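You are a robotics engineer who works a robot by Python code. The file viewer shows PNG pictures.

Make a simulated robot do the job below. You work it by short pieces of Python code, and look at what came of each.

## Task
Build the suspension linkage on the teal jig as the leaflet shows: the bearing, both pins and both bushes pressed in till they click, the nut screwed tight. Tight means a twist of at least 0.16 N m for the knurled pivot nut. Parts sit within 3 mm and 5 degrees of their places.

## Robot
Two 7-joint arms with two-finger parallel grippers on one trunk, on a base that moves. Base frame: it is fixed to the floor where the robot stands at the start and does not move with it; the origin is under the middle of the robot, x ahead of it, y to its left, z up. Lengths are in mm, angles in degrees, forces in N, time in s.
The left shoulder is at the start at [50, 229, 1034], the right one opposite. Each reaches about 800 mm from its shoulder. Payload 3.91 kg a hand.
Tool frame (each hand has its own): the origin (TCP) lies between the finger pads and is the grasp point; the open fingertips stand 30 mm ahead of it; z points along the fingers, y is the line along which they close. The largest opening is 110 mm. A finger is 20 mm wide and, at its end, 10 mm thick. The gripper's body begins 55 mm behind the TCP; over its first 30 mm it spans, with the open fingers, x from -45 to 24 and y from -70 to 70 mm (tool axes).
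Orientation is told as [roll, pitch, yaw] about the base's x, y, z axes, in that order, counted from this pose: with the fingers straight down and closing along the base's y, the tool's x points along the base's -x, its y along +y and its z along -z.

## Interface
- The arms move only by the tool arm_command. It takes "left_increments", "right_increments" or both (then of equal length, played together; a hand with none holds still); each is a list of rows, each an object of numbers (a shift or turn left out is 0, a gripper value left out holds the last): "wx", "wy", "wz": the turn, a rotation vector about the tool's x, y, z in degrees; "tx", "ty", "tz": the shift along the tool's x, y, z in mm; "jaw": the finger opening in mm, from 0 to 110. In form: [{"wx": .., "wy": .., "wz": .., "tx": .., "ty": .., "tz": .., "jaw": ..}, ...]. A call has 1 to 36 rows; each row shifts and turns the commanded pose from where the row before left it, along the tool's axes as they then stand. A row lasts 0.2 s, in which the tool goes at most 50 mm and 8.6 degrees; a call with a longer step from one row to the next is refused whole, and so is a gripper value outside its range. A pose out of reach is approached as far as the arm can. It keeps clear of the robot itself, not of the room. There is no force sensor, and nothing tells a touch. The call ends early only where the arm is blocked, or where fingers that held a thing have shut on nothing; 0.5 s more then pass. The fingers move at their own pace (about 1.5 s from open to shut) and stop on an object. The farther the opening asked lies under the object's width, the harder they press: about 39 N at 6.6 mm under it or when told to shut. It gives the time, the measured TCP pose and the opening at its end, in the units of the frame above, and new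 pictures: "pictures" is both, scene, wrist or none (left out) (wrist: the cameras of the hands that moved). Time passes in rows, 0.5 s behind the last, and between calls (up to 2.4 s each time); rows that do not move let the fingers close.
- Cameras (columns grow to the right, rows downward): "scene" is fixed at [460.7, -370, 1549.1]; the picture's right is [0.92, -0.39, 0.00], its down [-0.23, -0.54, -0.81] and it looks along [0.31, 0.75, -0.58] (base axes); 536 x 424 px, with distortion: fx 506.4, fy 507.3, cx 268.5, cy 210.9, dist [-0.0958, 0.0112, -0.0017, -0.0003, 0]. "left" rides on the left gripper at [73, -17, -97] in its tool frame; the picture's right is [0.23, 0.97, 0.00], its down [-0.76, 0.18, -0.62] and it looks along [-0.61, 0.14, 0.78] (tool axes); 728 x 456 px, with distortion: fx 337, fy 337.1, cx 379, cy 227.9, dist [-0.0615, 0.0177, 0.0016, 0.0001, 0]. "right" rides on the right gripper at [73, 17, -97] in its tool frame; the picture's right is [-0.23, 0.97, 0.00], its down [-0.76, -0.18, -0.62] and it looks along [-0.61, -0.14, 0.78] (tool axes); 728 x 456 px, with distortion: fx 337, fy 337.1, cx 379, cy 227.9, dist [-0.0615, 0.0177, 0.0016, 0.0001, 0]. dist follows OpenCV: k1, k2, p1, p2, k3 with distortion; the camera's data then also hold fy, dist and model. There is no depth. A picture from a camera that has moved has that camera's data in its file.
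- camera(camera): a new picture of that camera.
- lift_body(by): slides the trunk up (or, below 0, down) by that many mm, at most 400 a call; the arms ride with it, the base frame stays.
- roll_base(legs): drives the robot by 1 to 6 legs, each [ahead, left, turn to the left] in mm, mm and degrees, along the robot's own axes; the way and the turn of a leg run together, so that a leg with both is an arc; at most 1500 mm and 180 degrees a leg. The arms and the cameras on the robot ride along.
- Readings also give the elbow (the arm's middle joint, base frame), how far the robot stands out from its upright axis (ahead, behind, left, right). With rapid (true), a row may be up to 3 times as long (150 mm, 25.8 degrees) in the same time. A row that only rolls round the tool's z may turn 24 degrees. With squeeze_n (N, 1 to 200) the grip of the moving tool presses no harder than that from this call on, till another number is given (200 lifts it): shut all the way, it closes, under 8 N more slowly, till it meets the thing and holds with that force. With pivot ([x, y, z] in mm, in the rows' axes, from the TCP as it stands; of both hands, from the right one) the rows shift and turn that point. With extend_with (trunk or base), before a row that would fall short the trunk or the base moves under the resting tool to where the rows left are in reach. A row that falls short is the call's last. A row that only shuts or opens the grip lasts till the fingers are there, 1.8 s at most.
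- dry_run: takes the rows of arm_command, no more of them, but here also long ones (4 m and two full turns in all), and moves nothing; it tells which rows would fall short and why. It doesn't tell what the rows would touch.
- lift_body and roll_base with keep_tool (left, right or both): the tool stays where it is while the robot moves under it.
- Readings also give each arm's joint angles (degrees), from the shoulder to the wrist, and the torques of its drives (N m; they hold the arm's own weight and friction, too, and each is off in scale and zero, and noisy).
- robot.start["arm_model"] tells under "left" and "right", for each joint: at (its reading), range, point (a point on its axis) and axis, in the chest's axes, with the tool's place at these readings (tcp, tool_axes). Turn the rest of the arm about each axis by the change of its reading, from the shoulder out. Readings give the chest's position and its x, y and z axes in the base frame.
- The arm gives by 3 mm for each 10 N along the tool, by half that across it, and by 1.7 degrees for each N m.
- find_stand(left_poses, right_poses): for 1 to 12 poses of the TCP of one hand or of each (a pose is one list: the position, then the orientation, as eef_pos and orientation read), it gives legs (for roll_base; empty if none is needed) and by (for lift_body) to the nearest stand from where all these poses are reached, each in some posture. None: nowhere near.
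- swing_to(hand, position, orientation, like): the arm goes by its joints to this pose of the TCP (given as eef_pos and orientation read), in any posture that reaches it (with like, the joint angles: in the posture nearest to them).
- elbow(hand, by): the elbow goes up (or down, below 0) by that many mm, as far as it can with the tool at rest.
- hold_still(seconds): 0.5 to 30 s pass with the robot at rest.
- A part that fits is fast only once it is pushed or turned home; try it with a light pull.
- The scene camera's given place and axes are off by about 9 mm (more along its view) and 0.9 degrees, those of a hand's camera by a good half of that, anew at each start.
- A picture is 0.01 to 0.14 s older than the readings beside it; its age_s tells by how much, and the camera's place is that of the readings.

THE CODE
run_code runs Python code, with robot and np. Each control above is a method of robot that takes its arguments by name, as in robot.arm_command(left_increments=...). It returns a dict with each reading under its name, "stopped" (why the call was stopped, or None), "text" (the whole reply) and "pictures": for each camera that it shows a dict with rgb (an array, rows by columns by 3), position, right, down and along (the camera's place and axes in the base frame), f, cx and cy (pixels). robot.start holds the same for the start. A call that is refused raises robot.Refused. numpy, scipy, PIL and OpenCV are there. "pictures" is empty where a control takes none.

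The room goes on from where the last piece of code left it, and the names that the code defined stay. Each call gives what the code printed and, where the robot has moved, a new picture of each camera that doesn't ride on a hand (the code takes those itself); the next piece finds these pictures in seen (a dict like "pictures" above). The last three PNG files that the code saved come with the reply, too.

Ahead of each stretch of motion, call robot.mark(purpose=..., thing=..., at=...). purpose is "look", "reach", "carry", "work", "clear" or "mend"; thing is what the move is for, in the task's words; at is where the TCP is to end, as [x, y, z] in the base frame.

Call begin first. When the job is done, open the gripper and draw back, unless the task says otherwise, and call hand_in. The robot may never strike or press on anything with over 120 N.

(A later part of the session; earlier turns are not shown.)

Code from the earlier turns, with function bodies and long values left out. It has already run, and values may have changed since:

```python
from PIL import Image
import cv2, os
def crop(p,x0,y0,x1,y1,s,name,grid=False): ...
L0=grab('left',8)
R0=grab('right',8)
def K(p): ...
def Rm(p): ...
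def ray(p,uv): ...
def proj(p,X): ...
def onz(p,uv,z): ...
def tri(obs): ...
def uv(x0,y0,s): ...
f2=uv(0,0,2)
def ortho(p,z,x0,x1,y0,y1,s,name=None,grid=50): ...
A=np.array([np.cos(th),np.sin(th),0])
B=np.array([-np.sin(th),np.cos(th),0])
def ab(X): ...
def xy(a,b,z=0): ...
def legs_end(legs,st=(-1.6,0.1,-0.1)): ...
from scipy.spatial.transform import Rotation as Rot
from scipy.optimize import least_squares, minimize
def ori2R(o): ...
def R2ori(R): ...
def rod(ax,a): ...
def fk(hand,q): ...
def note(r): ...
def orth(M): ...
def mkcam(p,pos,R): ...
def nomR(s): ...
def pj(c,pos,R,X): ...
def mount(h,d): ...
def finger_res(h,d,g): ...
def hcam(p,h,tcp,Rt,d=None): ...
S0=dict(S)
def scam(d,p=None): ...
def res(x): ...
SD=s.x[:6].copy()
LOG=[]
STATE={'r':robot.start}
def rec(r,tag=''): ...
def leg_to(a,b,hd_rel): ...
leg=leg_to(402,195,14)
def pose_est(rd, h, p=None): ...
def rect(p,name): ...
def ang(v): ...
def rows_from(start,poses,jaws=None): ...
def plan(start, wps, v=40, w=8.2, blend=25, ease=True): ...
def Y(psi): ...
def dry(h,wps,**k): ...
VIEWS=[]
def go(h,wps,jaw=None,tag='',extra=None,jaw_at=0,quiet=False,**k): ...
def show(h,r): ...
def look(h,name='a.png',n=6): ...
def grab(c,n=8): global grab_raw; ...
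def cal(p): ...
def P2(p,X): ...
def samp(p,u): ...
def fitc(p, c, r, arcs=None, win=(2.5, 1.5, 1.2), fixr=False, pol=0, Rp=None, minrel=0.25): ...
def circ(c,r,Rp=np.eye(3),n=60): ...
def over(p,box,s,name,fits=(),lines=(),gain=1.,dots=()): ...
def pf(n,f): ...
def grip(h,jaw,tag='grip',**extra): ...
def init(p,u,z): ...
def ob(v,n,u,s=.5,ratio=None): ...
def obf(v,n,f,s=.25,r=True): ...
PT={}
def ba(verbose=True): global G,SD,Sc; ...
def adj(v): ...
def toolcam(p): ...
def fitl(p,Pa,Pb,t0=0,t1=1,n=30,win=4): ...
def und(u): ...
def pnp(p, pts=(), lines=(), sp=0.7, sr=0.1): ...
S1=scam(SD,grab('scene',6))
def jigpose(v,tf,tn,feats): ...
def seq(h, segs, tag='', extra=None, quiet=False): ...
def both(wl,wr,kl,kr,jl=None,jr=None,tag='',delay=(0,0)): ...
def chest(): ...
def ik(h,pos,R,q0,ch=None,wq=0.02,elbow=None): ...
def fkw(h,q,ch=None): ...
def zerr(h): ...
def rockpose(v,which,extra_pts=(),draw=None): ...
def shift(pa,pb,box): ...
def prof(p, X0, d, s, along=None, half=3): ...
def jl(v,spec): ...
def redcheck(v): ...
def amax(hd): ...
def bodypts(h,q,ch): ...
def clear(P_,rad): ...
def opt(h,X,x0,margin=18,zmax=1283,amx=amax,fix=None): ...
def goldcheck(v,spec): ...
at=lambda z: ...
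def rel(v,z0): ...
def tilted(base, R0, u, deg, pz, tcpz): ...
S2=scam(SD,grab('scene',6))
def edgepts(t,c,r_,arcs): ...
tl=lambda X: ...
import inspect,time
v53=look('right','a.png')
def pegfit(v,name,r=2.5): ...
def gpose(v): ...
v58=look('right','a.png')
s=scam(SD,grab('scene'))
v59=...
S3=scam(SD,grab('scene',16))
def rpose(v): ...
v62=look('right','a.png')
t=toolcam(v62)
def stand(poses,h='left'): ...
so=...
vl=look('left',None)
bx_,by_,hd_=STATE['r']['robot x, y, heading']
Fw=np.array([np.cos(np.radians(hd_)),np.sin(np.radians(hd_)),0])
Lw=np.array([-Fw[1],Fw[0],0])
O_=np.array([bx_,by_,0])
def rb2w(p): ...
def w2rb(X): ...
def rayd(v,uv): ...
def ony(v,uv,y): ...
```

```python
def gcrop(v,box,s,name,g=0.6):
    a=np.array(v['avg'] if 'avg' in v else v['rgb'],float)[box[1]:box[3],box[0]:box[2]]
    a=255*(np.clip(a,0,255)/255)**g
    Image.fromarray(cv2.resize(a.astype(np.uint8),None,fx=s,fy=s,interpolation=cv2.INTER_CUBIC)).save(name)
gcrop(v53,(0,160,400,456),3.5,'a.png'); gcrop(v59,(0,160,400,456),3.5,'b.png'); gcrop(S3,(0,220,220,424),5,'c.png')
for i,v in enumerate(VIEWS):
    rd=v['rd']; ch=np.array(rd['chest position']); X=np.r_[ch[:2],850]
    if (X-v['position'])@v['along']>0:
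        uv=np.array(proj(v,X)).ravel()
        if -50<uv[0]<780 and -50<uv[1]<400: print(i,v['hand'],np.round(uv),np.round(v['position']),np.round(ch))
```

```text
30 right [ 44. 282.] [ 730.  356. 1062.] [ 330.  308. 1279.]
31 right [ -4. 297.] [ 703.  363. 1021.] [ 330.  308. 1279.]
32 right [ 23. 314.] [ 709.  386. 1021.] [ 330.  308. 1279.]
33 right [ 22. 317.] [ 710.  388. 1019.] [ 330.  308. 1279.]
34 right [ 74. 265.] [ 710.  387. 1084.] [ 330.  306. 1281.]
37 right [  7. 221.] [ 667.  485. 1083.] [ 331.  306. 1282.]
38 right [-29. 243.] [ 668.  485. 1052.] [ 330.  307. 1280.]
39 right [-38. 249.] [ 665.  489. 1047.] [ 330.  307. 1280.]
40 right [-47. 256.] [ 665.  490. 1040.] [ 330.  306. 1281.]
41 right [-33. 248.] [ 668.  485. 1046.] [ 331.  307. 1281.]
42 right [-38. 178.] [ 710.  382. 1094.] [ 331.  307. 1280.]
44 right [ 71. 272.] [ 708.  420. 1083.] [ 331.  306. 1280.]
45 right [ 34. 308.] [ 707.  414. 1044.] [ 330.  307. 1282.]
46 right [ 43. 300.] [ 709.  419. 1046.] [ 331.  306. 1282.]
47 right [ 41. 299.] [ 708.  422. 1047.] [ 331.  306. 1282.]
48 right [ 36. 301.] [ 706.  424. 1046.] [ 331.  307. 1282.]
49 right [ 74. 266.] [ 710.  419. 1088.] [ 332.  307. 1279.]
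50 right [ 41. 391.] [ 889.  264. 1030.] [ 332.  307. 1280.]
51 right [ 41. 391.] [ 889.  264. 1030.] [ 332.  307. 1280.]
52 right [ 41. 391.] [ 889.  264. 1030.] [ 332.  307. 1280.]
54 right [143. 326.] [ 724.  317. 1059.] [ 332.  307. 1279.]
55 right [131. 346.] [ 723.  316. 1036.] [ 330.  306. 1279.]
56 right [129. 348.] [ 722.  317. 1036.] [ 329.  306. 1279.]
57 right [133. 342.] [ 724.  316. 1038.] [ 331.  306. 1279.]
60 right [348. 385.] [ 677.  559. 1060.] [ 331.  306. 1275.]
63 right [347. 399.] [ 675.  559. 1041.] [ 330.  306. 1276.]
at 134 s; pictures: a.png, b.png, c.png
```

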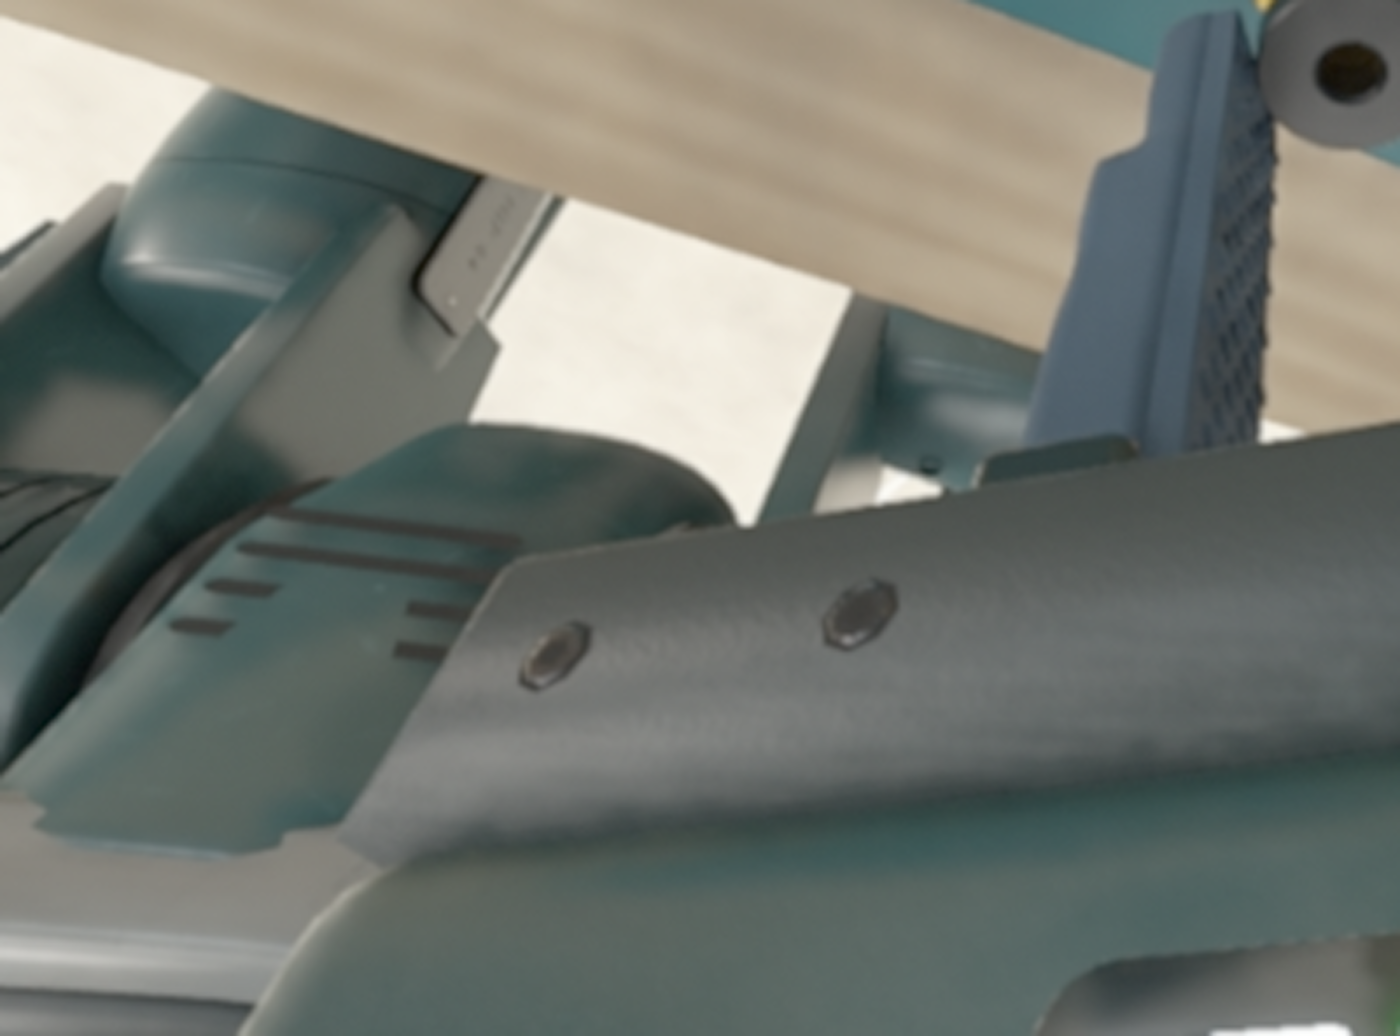

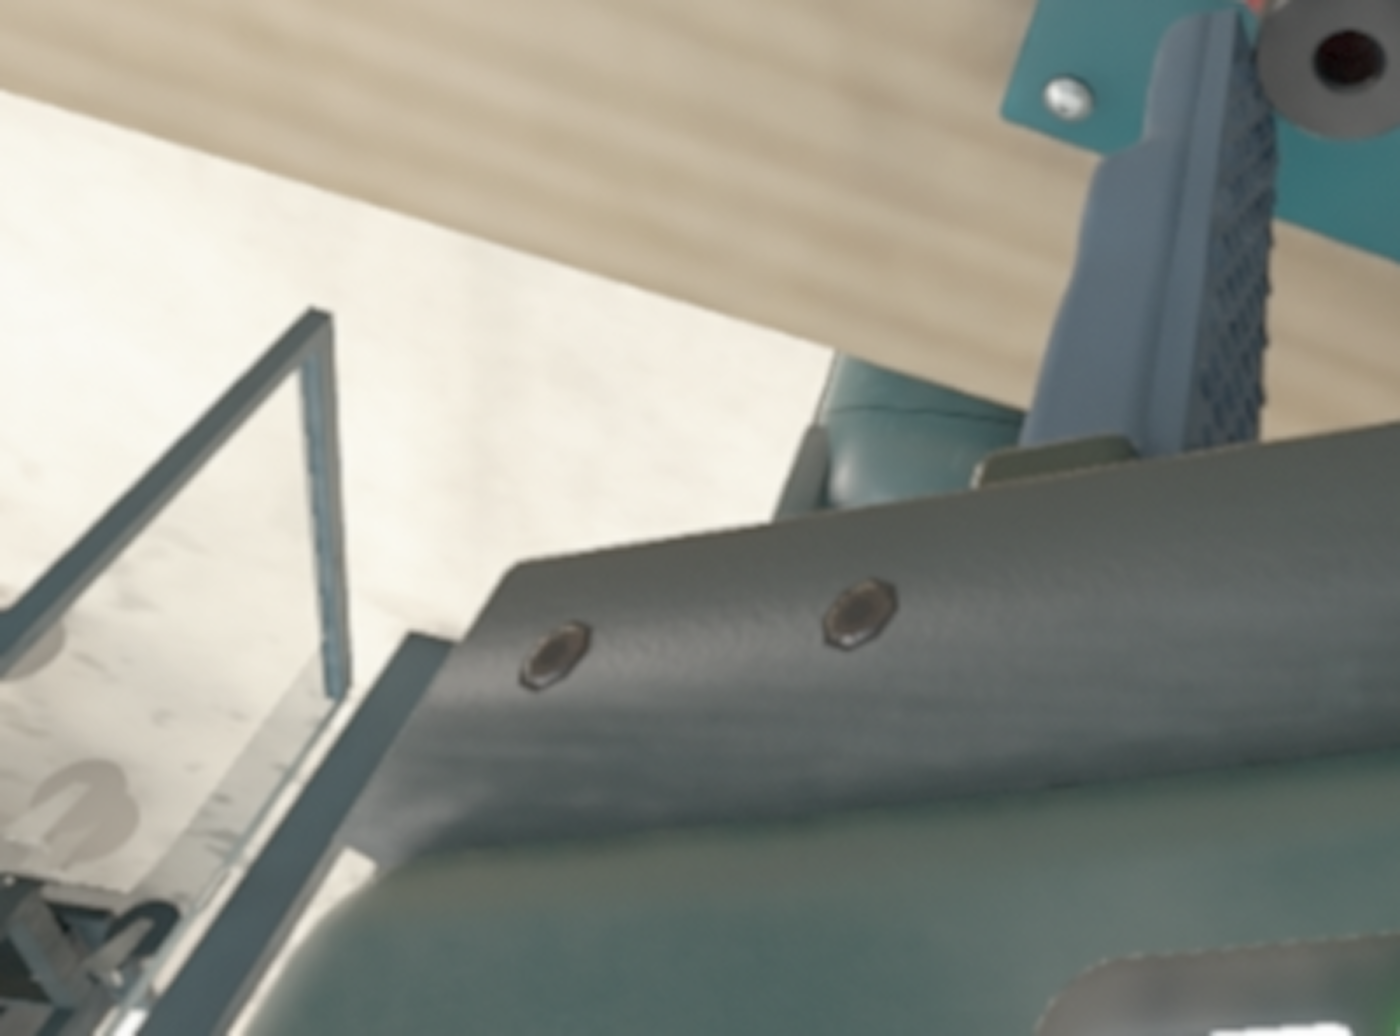

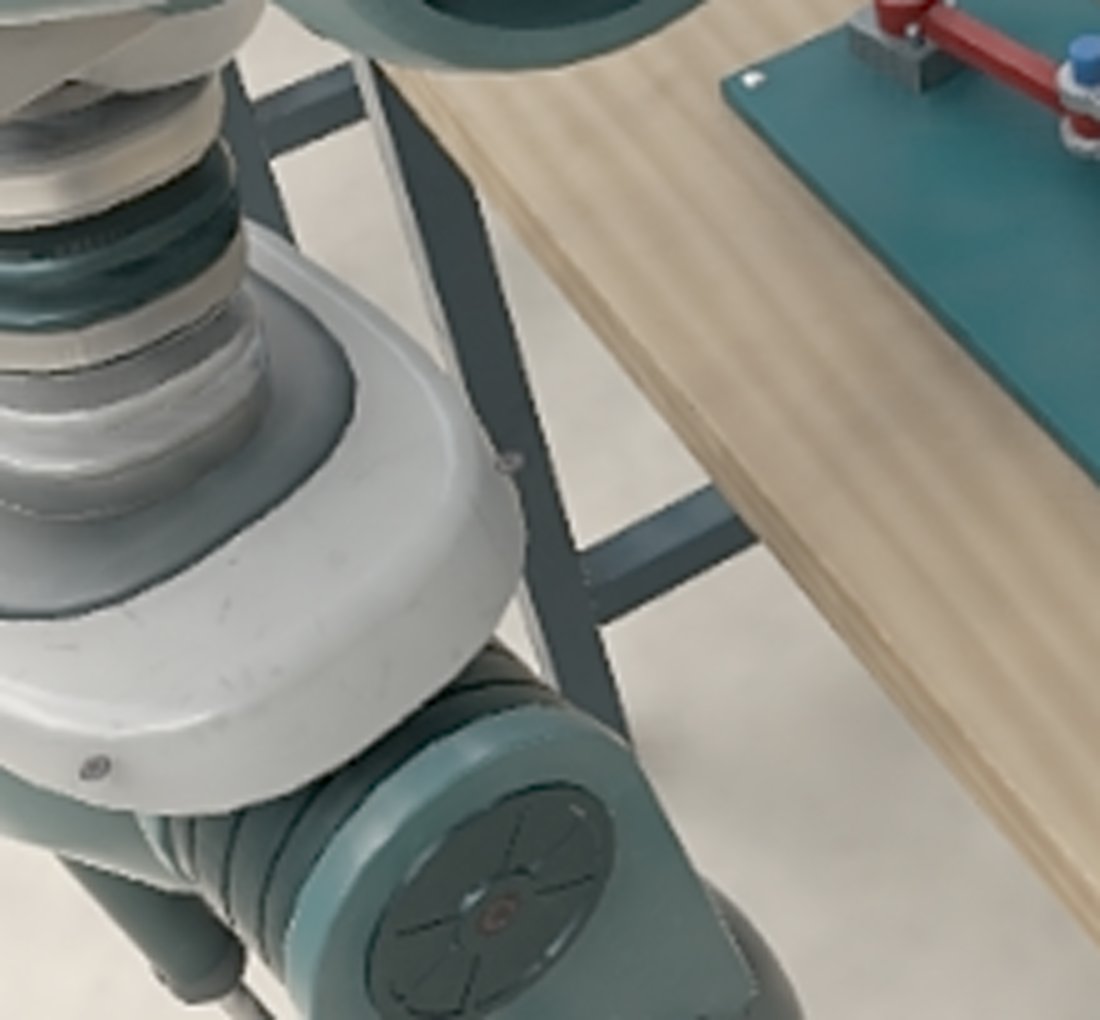

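```python
def gridover(v,name,x=0,box=(0,120,400,456),s=3.5,ys=range(-200,201,20),zs=range(700,1001,50)):
    a=np.array(v['avg'] if 'avg' in v else v['rgb'],float)[box[1]:box[3],box[0]:box[2]]
    a=255*(np.clip(a,0,255)/255)**0.65
    im=cv2.resize(a.astype(np.uint8),None,fx=s,fy=s,interpolation=cv2.INTER_CUBIC)
    for y in ys:
        for z in zs:
            uv=np.array(proj(v,rb2w([x,y,z]))).ravel(); p_=(int((uv[0]-box[0]+.5)*s),int((uv[1]-box[1]+.5)*s))
            if 0<=p_[0]<im.shape[1] and 0<=p_[1]<im.shape[0]:
                cv2.circle(im,p_,2,(255,0,0),-1)
                if y%40==0: cv2.putText(im,f'{y},{z}',p_,0,0.4,(255,255,0),1)
    Image.fromarray(im).save(name)
gridover(VIEWS[30],'a.png'); gridover(VIEWS[34],'b.png'); gridover(v53,'c.png')
```

```text
at 134 s; pictures: a.png, b.png, c.png
```

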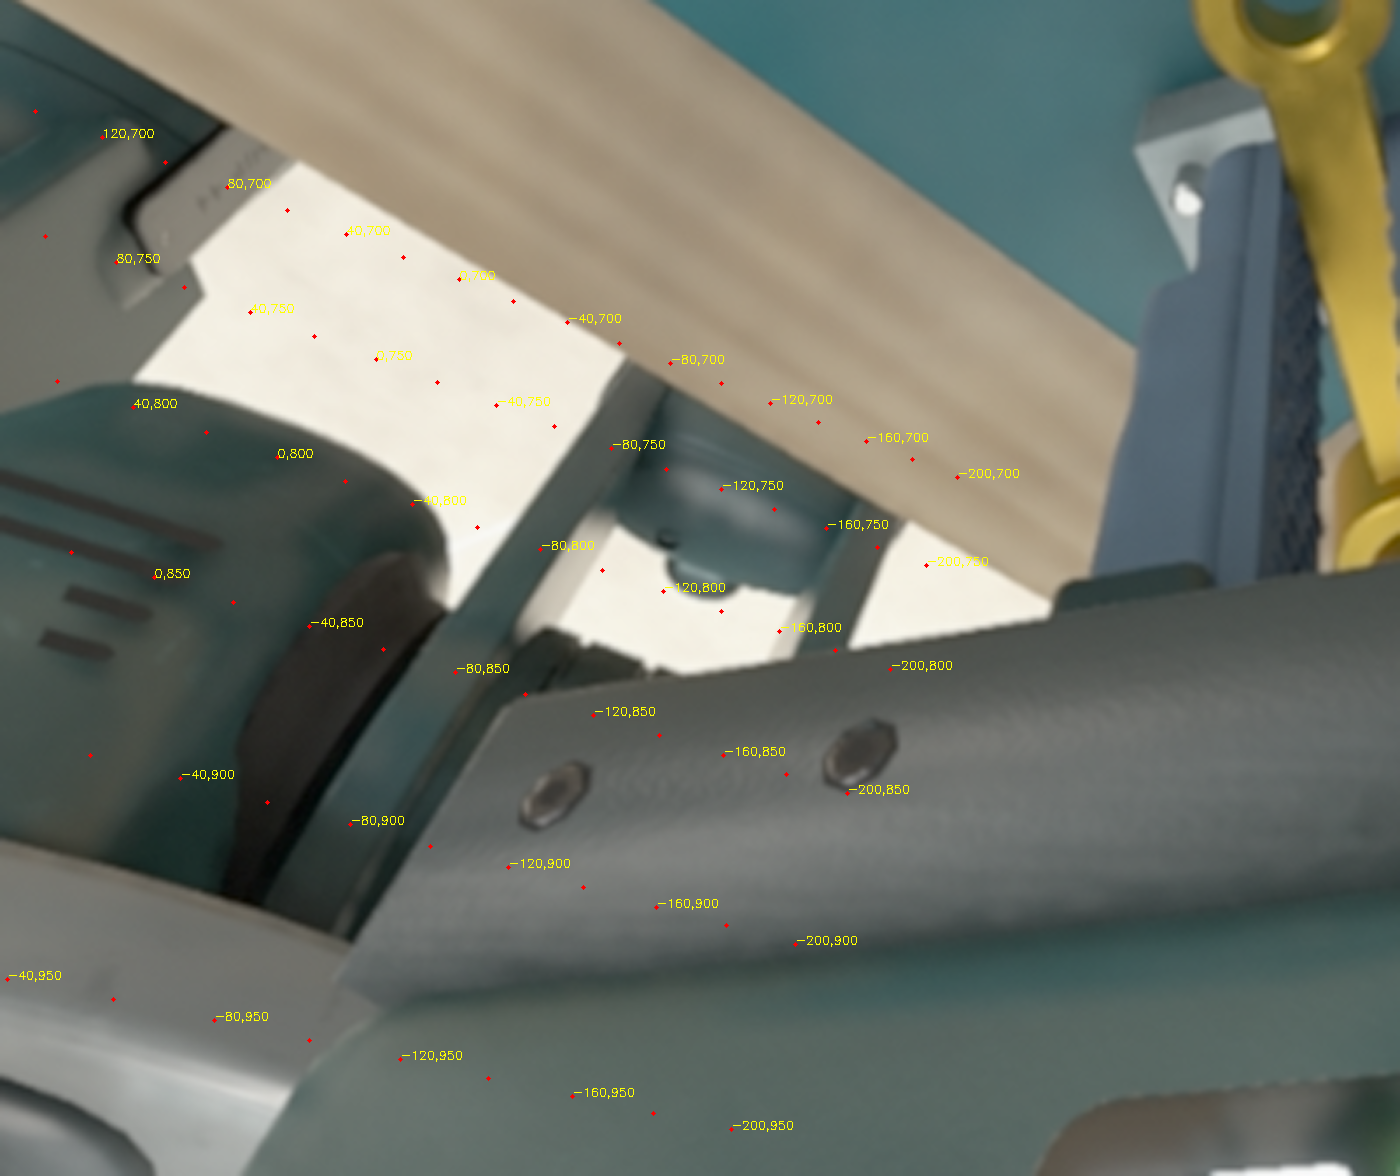

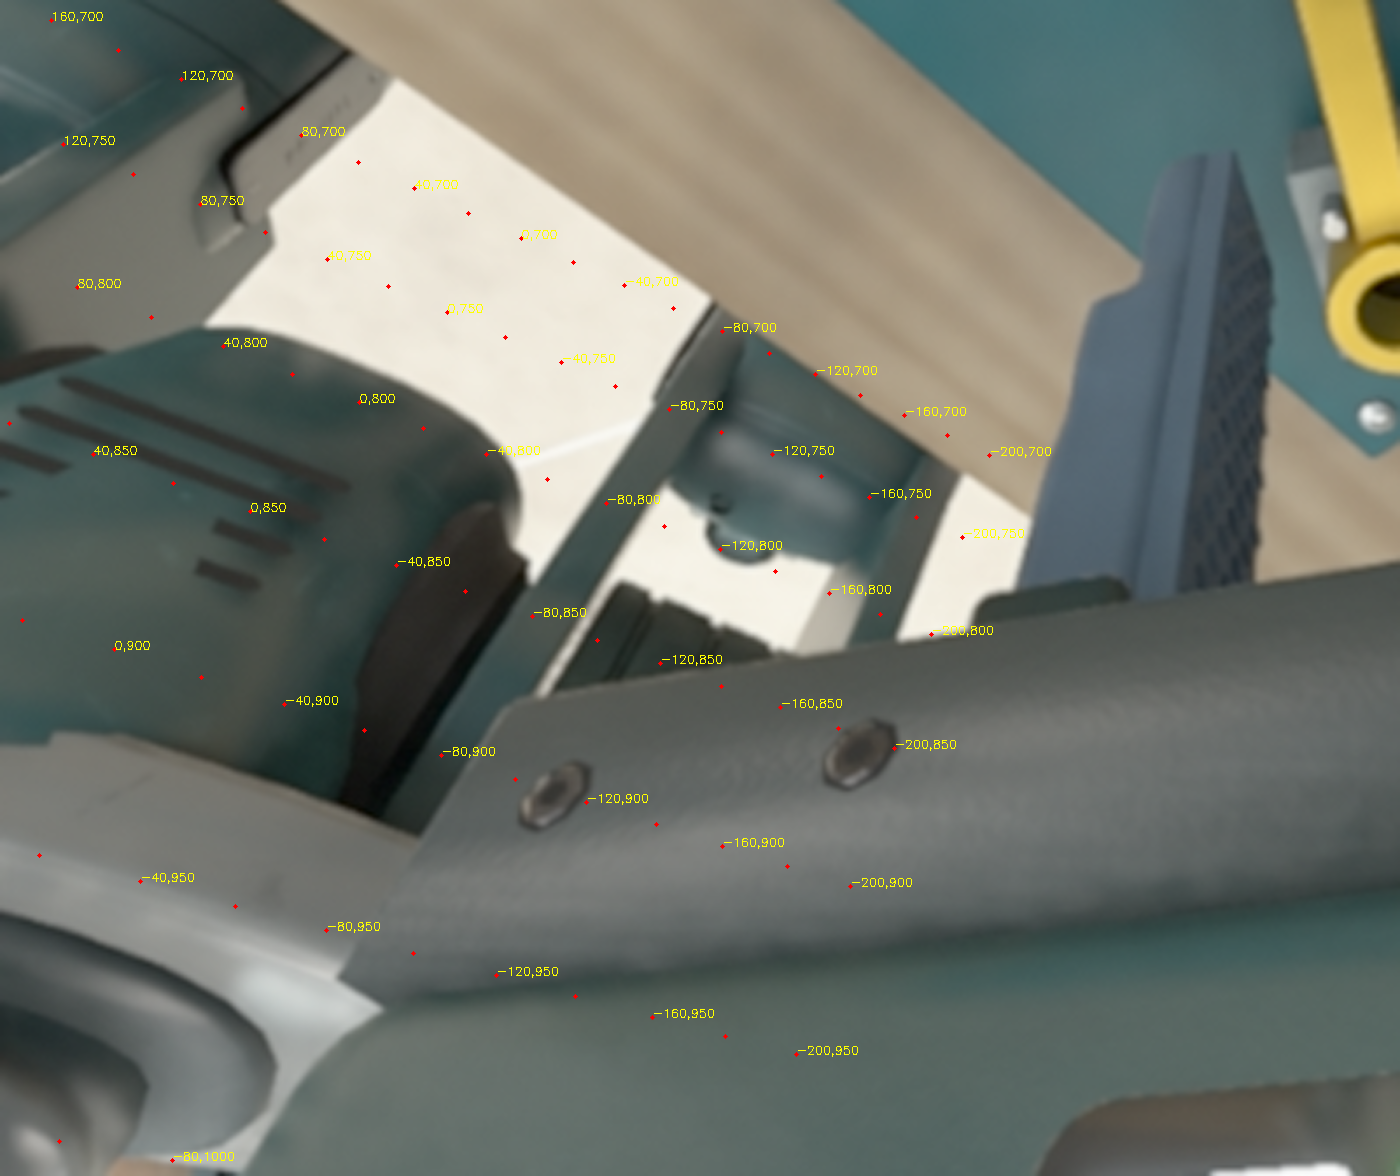

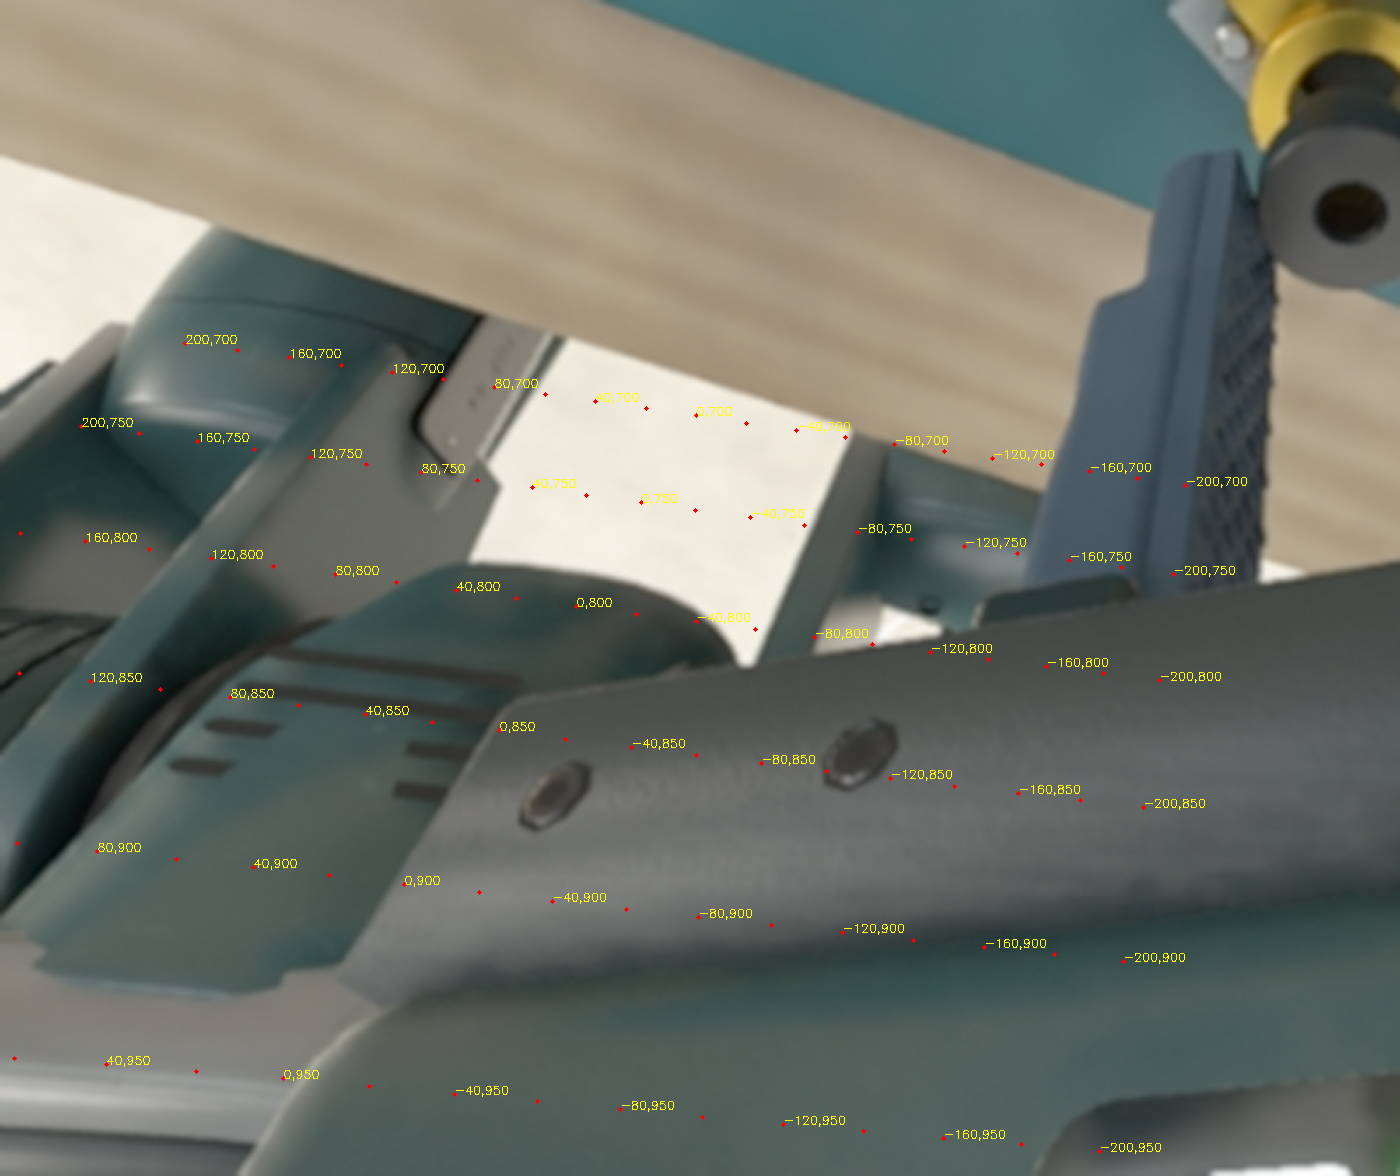

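```python
l=LOG[-1]; print(type(l), l.keys() if hasattr(l,'keys') else [type(x) for x in l])
cnt=0
for i,l in enumerate(LOG):
    r_=l[1] if isinstance(l,tuple) else l
    if r_.get('pictures'): print(i,list(r_['pictures'].keys()),r_['t'])
for nm in ('S','S0','S1','S2','Sc'):
    v=globals()[nm]; print(nm, [k for k in v.keys()][-6:], v['rd']['t'] if 'rd' in v else None)
gcrop(S0,(0,0,536,424),2,'a.png',0.8); gcrop(S1,(0,0,536,424),2,'b.png',0.8); gcrop(S2,(0,0,536,424),2,'c.png',0.8)
x_=fkw('left',STATE['r']['left_joint angles']); print([np.shape(e) for e in x_]); print(x_)
```

```text
<class 'tuple'> [<class 'str'>, <class 'dict'>]
S ['dist', 'model', 'age_s', 'rgb', 'avg', 'sd'] None
S0 ['dist', 'model', 'age_s', 'rgb', 'avg', 'sd'] None
S1 ['model', 'age_s', 'rgb', 'avg', 'sd', 'raw'] None
S2 ['model', 'age_s', 'rgb', 'avg', 'sd', 'raw'] None
Sc ['dist', 'model', 'age_s', 'rgb', 'avg', 'sd'] None
[(3,), (3, 3), (7, 3)]
(array([ 453.9,  743.2, 1147.2]), array([[-0.4, -0.9, -0. ],
       [-0.9,  0.4,  0. ],
       [-0. ,  0. , -1. ]]), array([[ 289.3,  473.2, 1275.9],
       [ 256.6,  528.7, 1275.9],
       [ 225.8,  616.5, 1273.9],
       [ 172.6,  827.7, 1274.1],
       [ 267.1,  813.4, 1296.2],
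       [ 454.2,  743.1, 1337.2],
       [ 454.1,  743.1, 1282.2]]))
at 134 s; pictures: a.png, b.png, c.png
```

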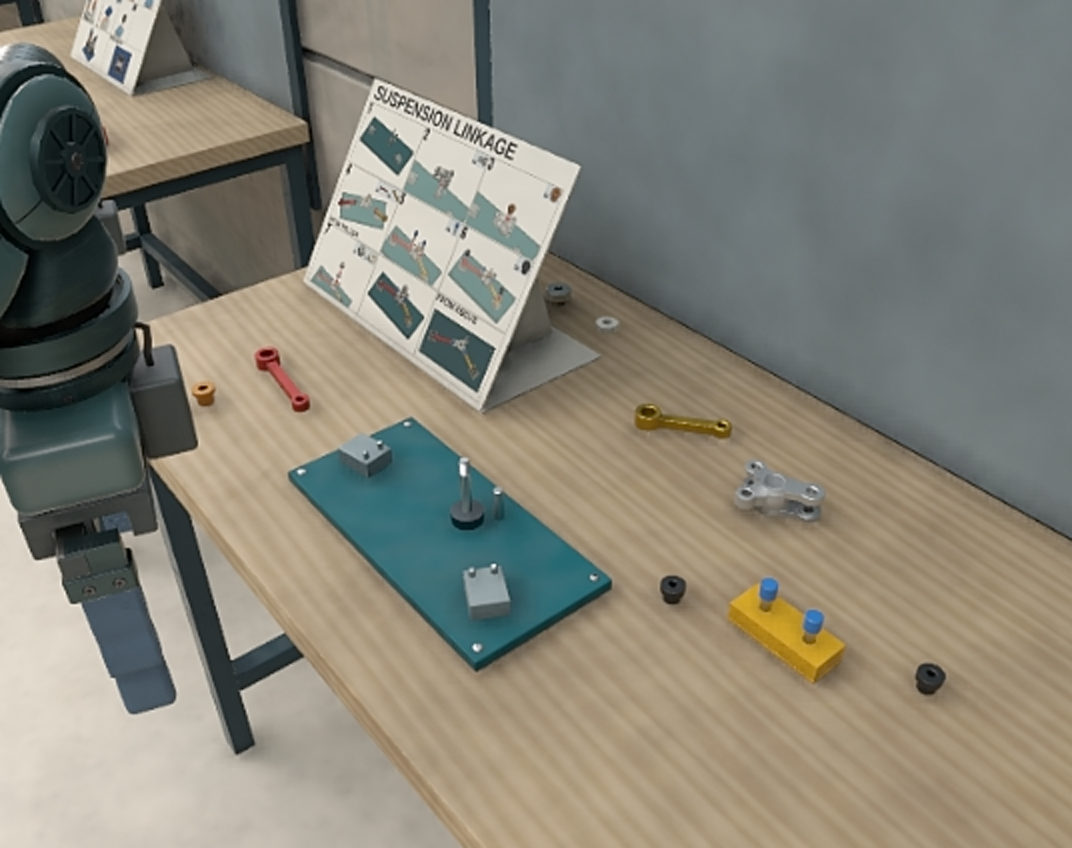

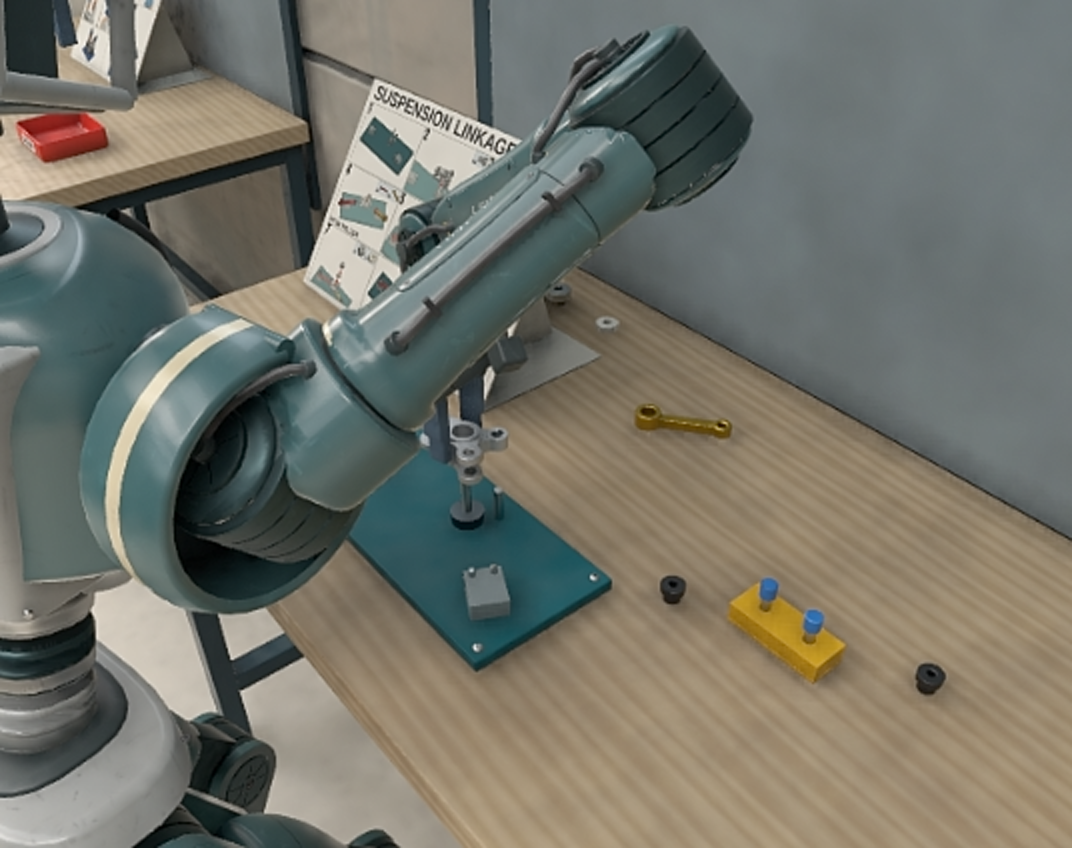

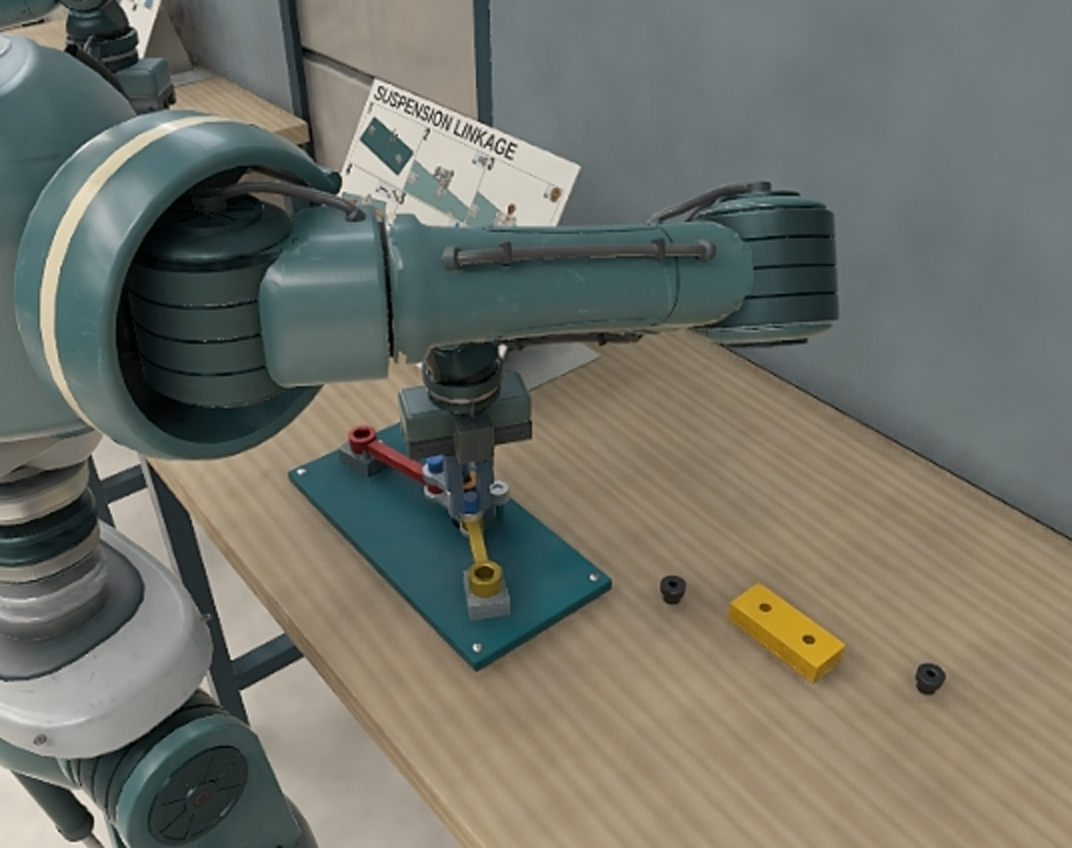

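```python
prev=None
for i,(tag,r_) in enumerate(LOG):
    p_=r_.get('robot x, y, heading')
    if p_ is not None and (prev is None or np.abs(np.array(p_)-prev).max()>1.5):
        print(i,tag,r_['t'],p_,np.round(ab([p_[0],p_[1],0])[:2],1),round(p_[2]-16.5,1)); prev=np.array(p_)
print('leg',leg)
for u in [(635,750),(700,880),(755,985),(560,705),(400,770),(290,930),(497,915),(800,1010)]:
    print(u,np.round(ony(S3,(u[0]/5-.5,u[1]/5+220-.5),-182)))
# table's front edge
for v,us in [(v53,[(0,331),(300,424),(560,508)]),(v59,[(0,372),(300,466),(560,546)]),(vl,[(896,2),(950,160),(1010,332)])]:
    print([np.round(ab(onz(v,f2(*u),850))[:2],1).tolist() for u in us])
print([np.round(ab(onz(S3,f2(*u),850))[:2],1).tolist() for u in [(160,462),(300,630),(485,845)]])
print('back edge',[np.round(ab(onz(S3,f2(*u),850))[:2],1).tolist() for u in [(556,257),(660,312),(800,388),(1070,540)]])
print('washer',np.round(ab(onz(S3,(220+668/8-.5,110+408/8-.5),856)),1),'nut',np.round(ab(onz(S3,(220+474/8-.5,110+273/8-.5),869)),1))
for k in ('lfTR','lfBR','lfBL','lfbase','washer','nut','stud'): print(k,np.round(ab(PT[k]),1))
```

```text
0 lift 2.1 [-1.6, 0.1, -0.1] [-1.5  0.6] -16.6
1 roll 5.3 [326.4, 306.1, 30.5] [399.9 200.8] 14.0
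leg [403.7719134997167, 205.99355980246688, 30.6]
(635, 750) [  28. -182.  897.]
(700, 880) [  37. -182.  818.]
(755, 985) [  46. -182.  744.]
(560, 705) [  10. -182.  938.]
(400, 770) [ -41. -182.  962.]
(290, 930) [ -85. -182.  938.]
(497, 915) [ -30. -182.  879.]
(800, 1010) [  61. -182.  709.]
[[571.3, 300.5], [572.9, 197.3], [572.7, 92.4]]
[[571.9, 551.3], [571.4, 442.4], [571.9, 331.5]]
[[569.5, 573.9], [570.9, 659.2], [571.0, 781.9]]
[[567.3, 472.6], [569.8, 151.9], [572.0, -126.0]]
back edge [[1224.5, 569.9], [1228.1, 354.2], [1229.8, 114.1], [1227.7, -240.6]]
washer [1147.3  372.8  856. ] nut [1142.2  466.7  869. ]
lfTR [1048.7  319.2 1114.3]
lfBR [898.  318.4 853.6]
lfBL [891.5 736.9 857. ]
lfbase [1091.9  322.4  849.6]
washer [1146.   371.   857.2]
nut [1140.1  464.1  870.3]
stud [769.5 165.4 938.8]
at 134 s; pictures: none, as the robot has not moved
```

```python
print(np.round(ab(list(legs_end([leg])[:2])+[0]),1))
RNG=np.array(robot.start['arm_model']['left']['range'])
def chest_at(a0,b0,th,z):
    hd=np.radians(th+16.5); R_=np.array([[np.cos(hd),-np.sin(hd),0],[np.sin(hd),np.cos(hd),0],[0,0,1]])
    return (np.array(xy(a0,b0,z),float)+R_@np.array([3,-1.5,0]),R_)
print(np.round(chest_at(399.9,200.8,14,1276)[0],1), np.round(chest()[1],3))
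LFT=np.array([1051.,1113.]); LFB=np.array([900.,850.]); LB0,LB1=319.,738.
def d_leaf(Pab):
    Pab=np.atleast_2d(Pab); p=Pab[:,[0,2]]; d=LFT-LFB; t=np.clip((p-LFB)@d/(d@d),0,1)
    e=np.linalg.norm(p-(LFB+t[:,None]*d),axis=1); db=np.maximum(0,np.maximum(LB0-Pab[:,1],Pab[:,1]-LB1))
    return np.hypot(e,db)
MAB=np.array([[A[0],A[1],0],[B[0],B[1],0],[0,0,1]])
def fore_clear(q,ch):
    p,R_,J=fkw('left',q,ch); s=np.linspace(0,1,41)[:,None]
    Pp=(J[5]+s*(J[4]-J[5]))@MAB.T; d=d_leaf(Pp); i=d.argmin()
    return d[i], s[i,0]*np.linalg.norm(J[4]-J[5])
def best_q(X,Rt_,ch,q0,marg=6):
    cons=[{'type':'eq','fun':lambda q:np.r_[(fkw('left',q,ch)[0]-X)/10,Rot.from_matrix(Rt_.T@fkw('left',q,ch)[1]).as_rotvec()*20]}]
    r_=minimize(lambda q:-fore_clear(q,ch)[0],q0,constraints=cons,bounds=[(l+marg,h-marg) for l,h in RNG],method='SLSQP',options=dict(maxiter=200,ftol=1e-5))
    return r_.x,-r_.fun,np.abs(cons[0]['fun'](r_.x)).max()
WA=np.array(xy(1146.5,372,881.5)); NU=np.array(xy(1141,465.5,892))
for th,b0 in [(-90,400),(-86,380),(-83,365),(-80,350),(-75,360),(-70,380),(-65,372),(-60,352)]:
    a0=571.5-9-(37*np.cos(np.radians(th))+183*abs(np.sin(np.radians(th))))
    for z in (1276,1240):
        ch=chest_at(a0,b0,th,z); out=[]
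        for X in (WA,NU):
            rs=[best_q(X,Y(106.5),ch,np.array(q0,float)) for q0 in ([155,88,-110,40,0,45,90],[110,80,-135,40,-30,45,90])]
            rs=[r_ for r_ in rs if r_[2]<0.02]; rs.sort(key=lambda r_:-r_[1])
            out.append((round(rs[0][1],1),np.round(rs[0][0]).astype(int).tolist()) if rs else None)
        print(th,b0,round(a0,1),z,out)
```

```text
[402. 195.   0.]
[ 329.7  306.3 1276. ] [[ 0.9 -0.5 -0. ]
 [ 0.5  0.9 -0. ]
 [ 0.  -0.   1. ]]
-90 400 379.5 1276 [None, (np.float64(1.9), [154, 135, -84, 44, -158, 91, -94])]
-90 400 379.5 1240 [(np.float64(2.3), [115, 121, -125, 52, -92, 72, -65]), (np.float64(2.2), [137, 135, -95, 50, -133, 91, -83])]
-86 380 377.4 1276 [None, None]
-86 380 377.4 1240 [None, None]
-83 365 376.4 1276 [None, None]
-83 365 376.4 1240 [(np.float64(34.6), [26, 98, -100, 53, 158, -47, 97]), None]
-80 350 375.9 1276 [None, None]
-80 350 375.9 1240 [(np.float64(34.8), [7, 98, -81, 53, 158, -47, 97]), None]
-75 360 376.2 1276 [None, (np.float64(4.5), [129, 115, -141, 48, 88, -69, 105])]
-75 360 376.2 1240 [(np.float64(2.1), [158, 119, -139, 54, 59, -86, 114]), (np.float64(37.2), [18, 99, -92, 53, 158, -48, 90])]
-70 380 377.9 1276 [(np.float64(32.3), [83, 79, -141, 47, 137, -50, 111]), (np.float64(40.9), [-60, 98, -14, 51, 158, -46, 94])]
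-70 380 377.9 1240 [(np.float64(24.3), [97, 85, -141, 53, 121, -56, 118]), (np.float64(39.6), [-31, 102, -42, 56, 158, -47, 95])]
-65 372 381.0 1276 [(np.float64(31.8), [84, 73, -141, 46, 136, -51, 113]), (np.float64(33.7), [88, 86, -141, 51, 130, -51, 106])]
-65 372 381.0 1240 [(np.float64(25.6), [95, 78, -141, 53, 123, -56, 118]), (np.float64(40.1), [-50, 106, -23, 57, 158, -46, 96])]
-60 352 385.5 1276 [(np.float64(31.3), [84, 68, -141, 46, 135, -51, 113]), (np.float64(33.4), [88, 81, -141, 51, 129, -52, 106])]
-60 352 385.5 1240 [(np.float64(25.9), [94, 73, -141, 52, 124, -56, 118]), (np.float64(23.5), [102, 87, -141, 56, 115, -59, 112])]
at 134 s; pictures: none, as the robot has not moved
```

```python
def chest_of(rd): return (np.array(rd['chest position'],float),np.array(rd['chest axes'],float).T)
def armover(v,rd,h,box,sc_,name,rads=(30,),g=0.6):
    a=np.array(v['avg'] if 'avg' in v else v['rgb'],float)[box[1]:box[3],box[0]:box[2]]
    im=cv2.resize((255*(np.clip(a,0,255)/255)**g).astype(np.uint8),None,fx=sc_,fy=sc_,interpolation=cv2.INTER_CUBIC)
    p,R_,J=fkw(h,rd[h+'_joint angles'],chest_of(rd)); u=(J[4]-J[5]); u/=np.linalg.norm(u)
    for s_ in range(0,201,20):
        C=J[5]+u*s_; w=C-v['position']; n=np.cross(w,u); n/=np.linalg.norm(n)
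        for rr,col in [(0,(255,255,255)),(20,(0,255,0)),(-20,(0,255,0)),(30,(255,255,0)),(-30,(255,255,0)),(40,(255,0,0)),(-40,(255,0,0))]:
            uv=np.array(proj(v,C+n*rr)).ravel(); cv2.circle(im,(int((uv[0]-box[0]+.5)*sc_),int((uv[1]-box[1]+.5)*sc_)),2,col,-1)
    tz=R_[:,2]-u*(R_[:,2]@u); tz/=np.linalg.norm(tz)
    print(name,'normal vs hand side',round(float(np.degrees(np.arccos(abs(n@tz)))),0),'q6',rd[h+'_joint angles'][5],'view angle',round(float(np.degrees(np.arccos(abs(w@u)/np.linalg.norm(w))))))
    Image.fromarray(im).save(name)
armover(s,v58['rd'],'right',(400,170,536,300),7,'a.png')
armover(scam(SD,S0),robot.start,'right',(0,0,130,260),4,'b.png')
# which hand views see the other arm's forearm?
for i,v in enumerate(VIEWS):
    h='left' if v['hand']=='right' else 'right'; rd=v['rd']
    J=fkw(h,rd[h+'_joint angles'],chest_of(rd))[2]; X=(J[4]+J[5])/2
    if (X-v['position'])@v['along']>0:
        uv=np.array(proj(v,X)).ravel()
        if 0<uv[0]<728 and 0<uv[1]<330: print(i,np.round(uv))
for nm,v,h in (('L0',L0,'right'),('R0',R0,'left')):
    J=fkw(h,robot.start[h+'_joint angles'],chest_of(robot.start))[2]; X=(J[4]+J[5])/2
    print(nm,(X-np.array(v['position']))@np.array(v['along']))
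```

```text
a.png normal vs hand side 6.0 q6 55.5 view angle 17
b.png normal vs hand side 40.0 q6 115.2 view angle 88
L0 -162.44095358343546
R0 -60.25317749057829
at 134 s; pictures: a.png, b.png
```

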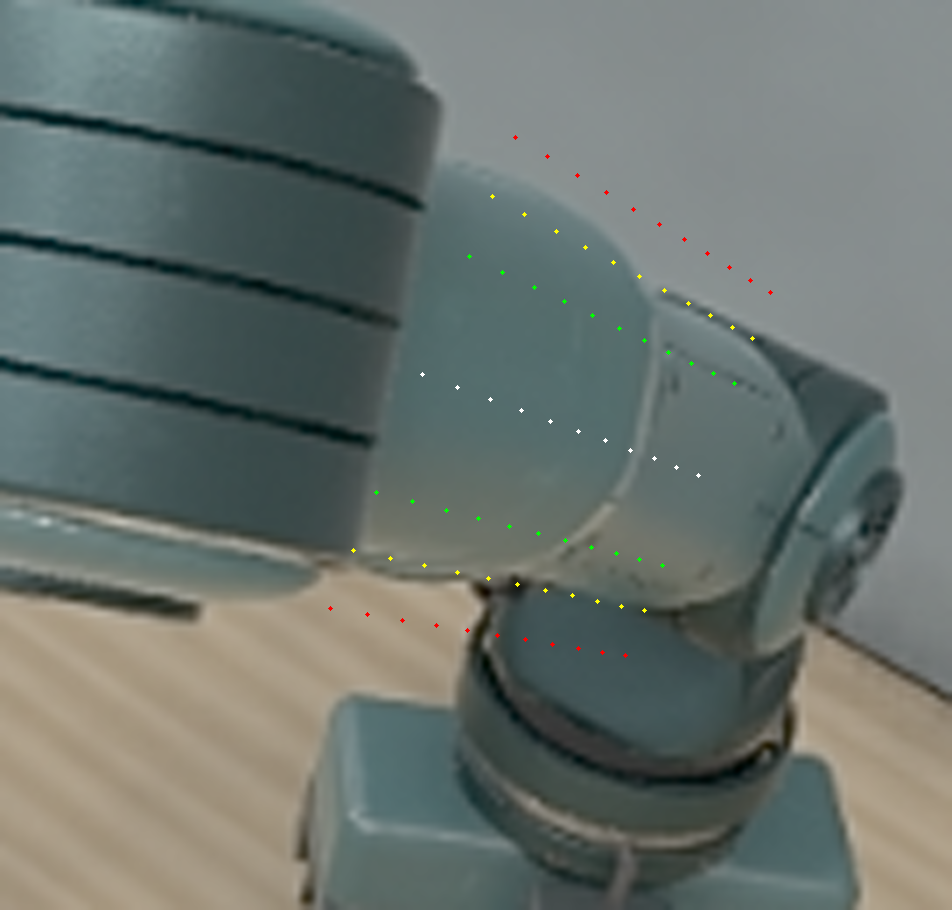

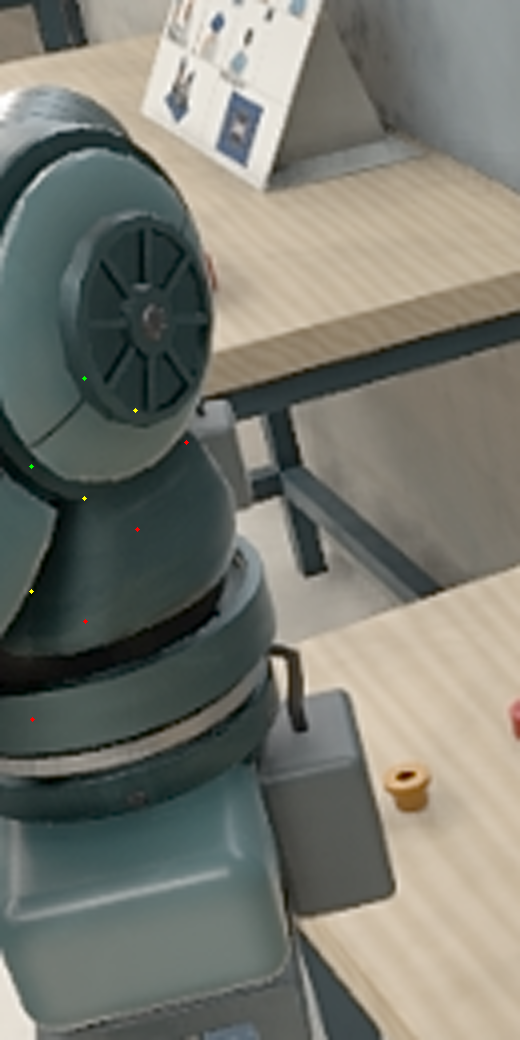

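```python
I3=(np.zeros(3),np.eye(3))
# closed form for the left arm, from the zero posture
p0_,R0_,J0_=fkw('left',np.zeros(7),I3)
AX=[]
for i in range(7):
    q_=np.zeros(7); q_[i]=10; AX.append(Rot.from_matrix(fkw('left',q_,I3)[1]@R0_.T).as_rotvec()/np.radians(10))
AX=np.array(AX); print(np.round(AX,2).tolist()); print(np.round(J0_,1).tolist(),p0_,np.round(R0_,2).tolist())
o=ab(S3['position'])
for u,zz in [((447,442),853)]:
    print('rib foot',np.round(ab(onz(S3,(220+u[0]/8-.5,110+u[1]/8-.5),zz))))
for u in [(390,235),(420,335)]:
    d=MAB@rayd(S3,(220+u[0]/8-.5,110+u[1]/8-.5)); print([np.round(o+d*(bb-o[1])/d[1]).tolist() for bb in (400,410)])
for u in [(270,530),(447,425),(645,541)]: print(np.round(ab(onz(S3,(220+u[0]/8-.5,110+u[1]/8-.5),853))))
```

```text
[[-0.0, -1.0, -0.0], [1.0, 0.0, -0.0], [0.0, 0.0, 1.0], [0.0, -1.0, 0.0], [0.0, 0.0, 1.0], [0.0, -1.0, 0.0], [-0.0, 0.0, 1.0]]
[[50.0, 164.6, 0.0], [50.0, 229.0, 0.0], [50.0, 229.0, -93.0], [70.0, 229.0, -310.0], [49.9, 229.0, -406.0], [49.9, 229.1, -610.0], [49.9, 229.0, -665.0]] [  49.8  229.  -800. ] [[-1.0, -0.0, 0.0], [-0.0, 1.0, -0.0], [-0.0, -0.0, -1.0]]
rib foot [1080.  407.  853.]
[[1051.0, 400.0, 942.0], [1059.0, 410.0, 935.0]]
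[[1063.0, 400.0, 902.0], [1071.0, 410.0, 895.0]]
[1002.  401.  853.]
[1087.  415.  853.]
[1089.  320.  853.]
at 134 s; pictures: none, as the robot has not moved
```

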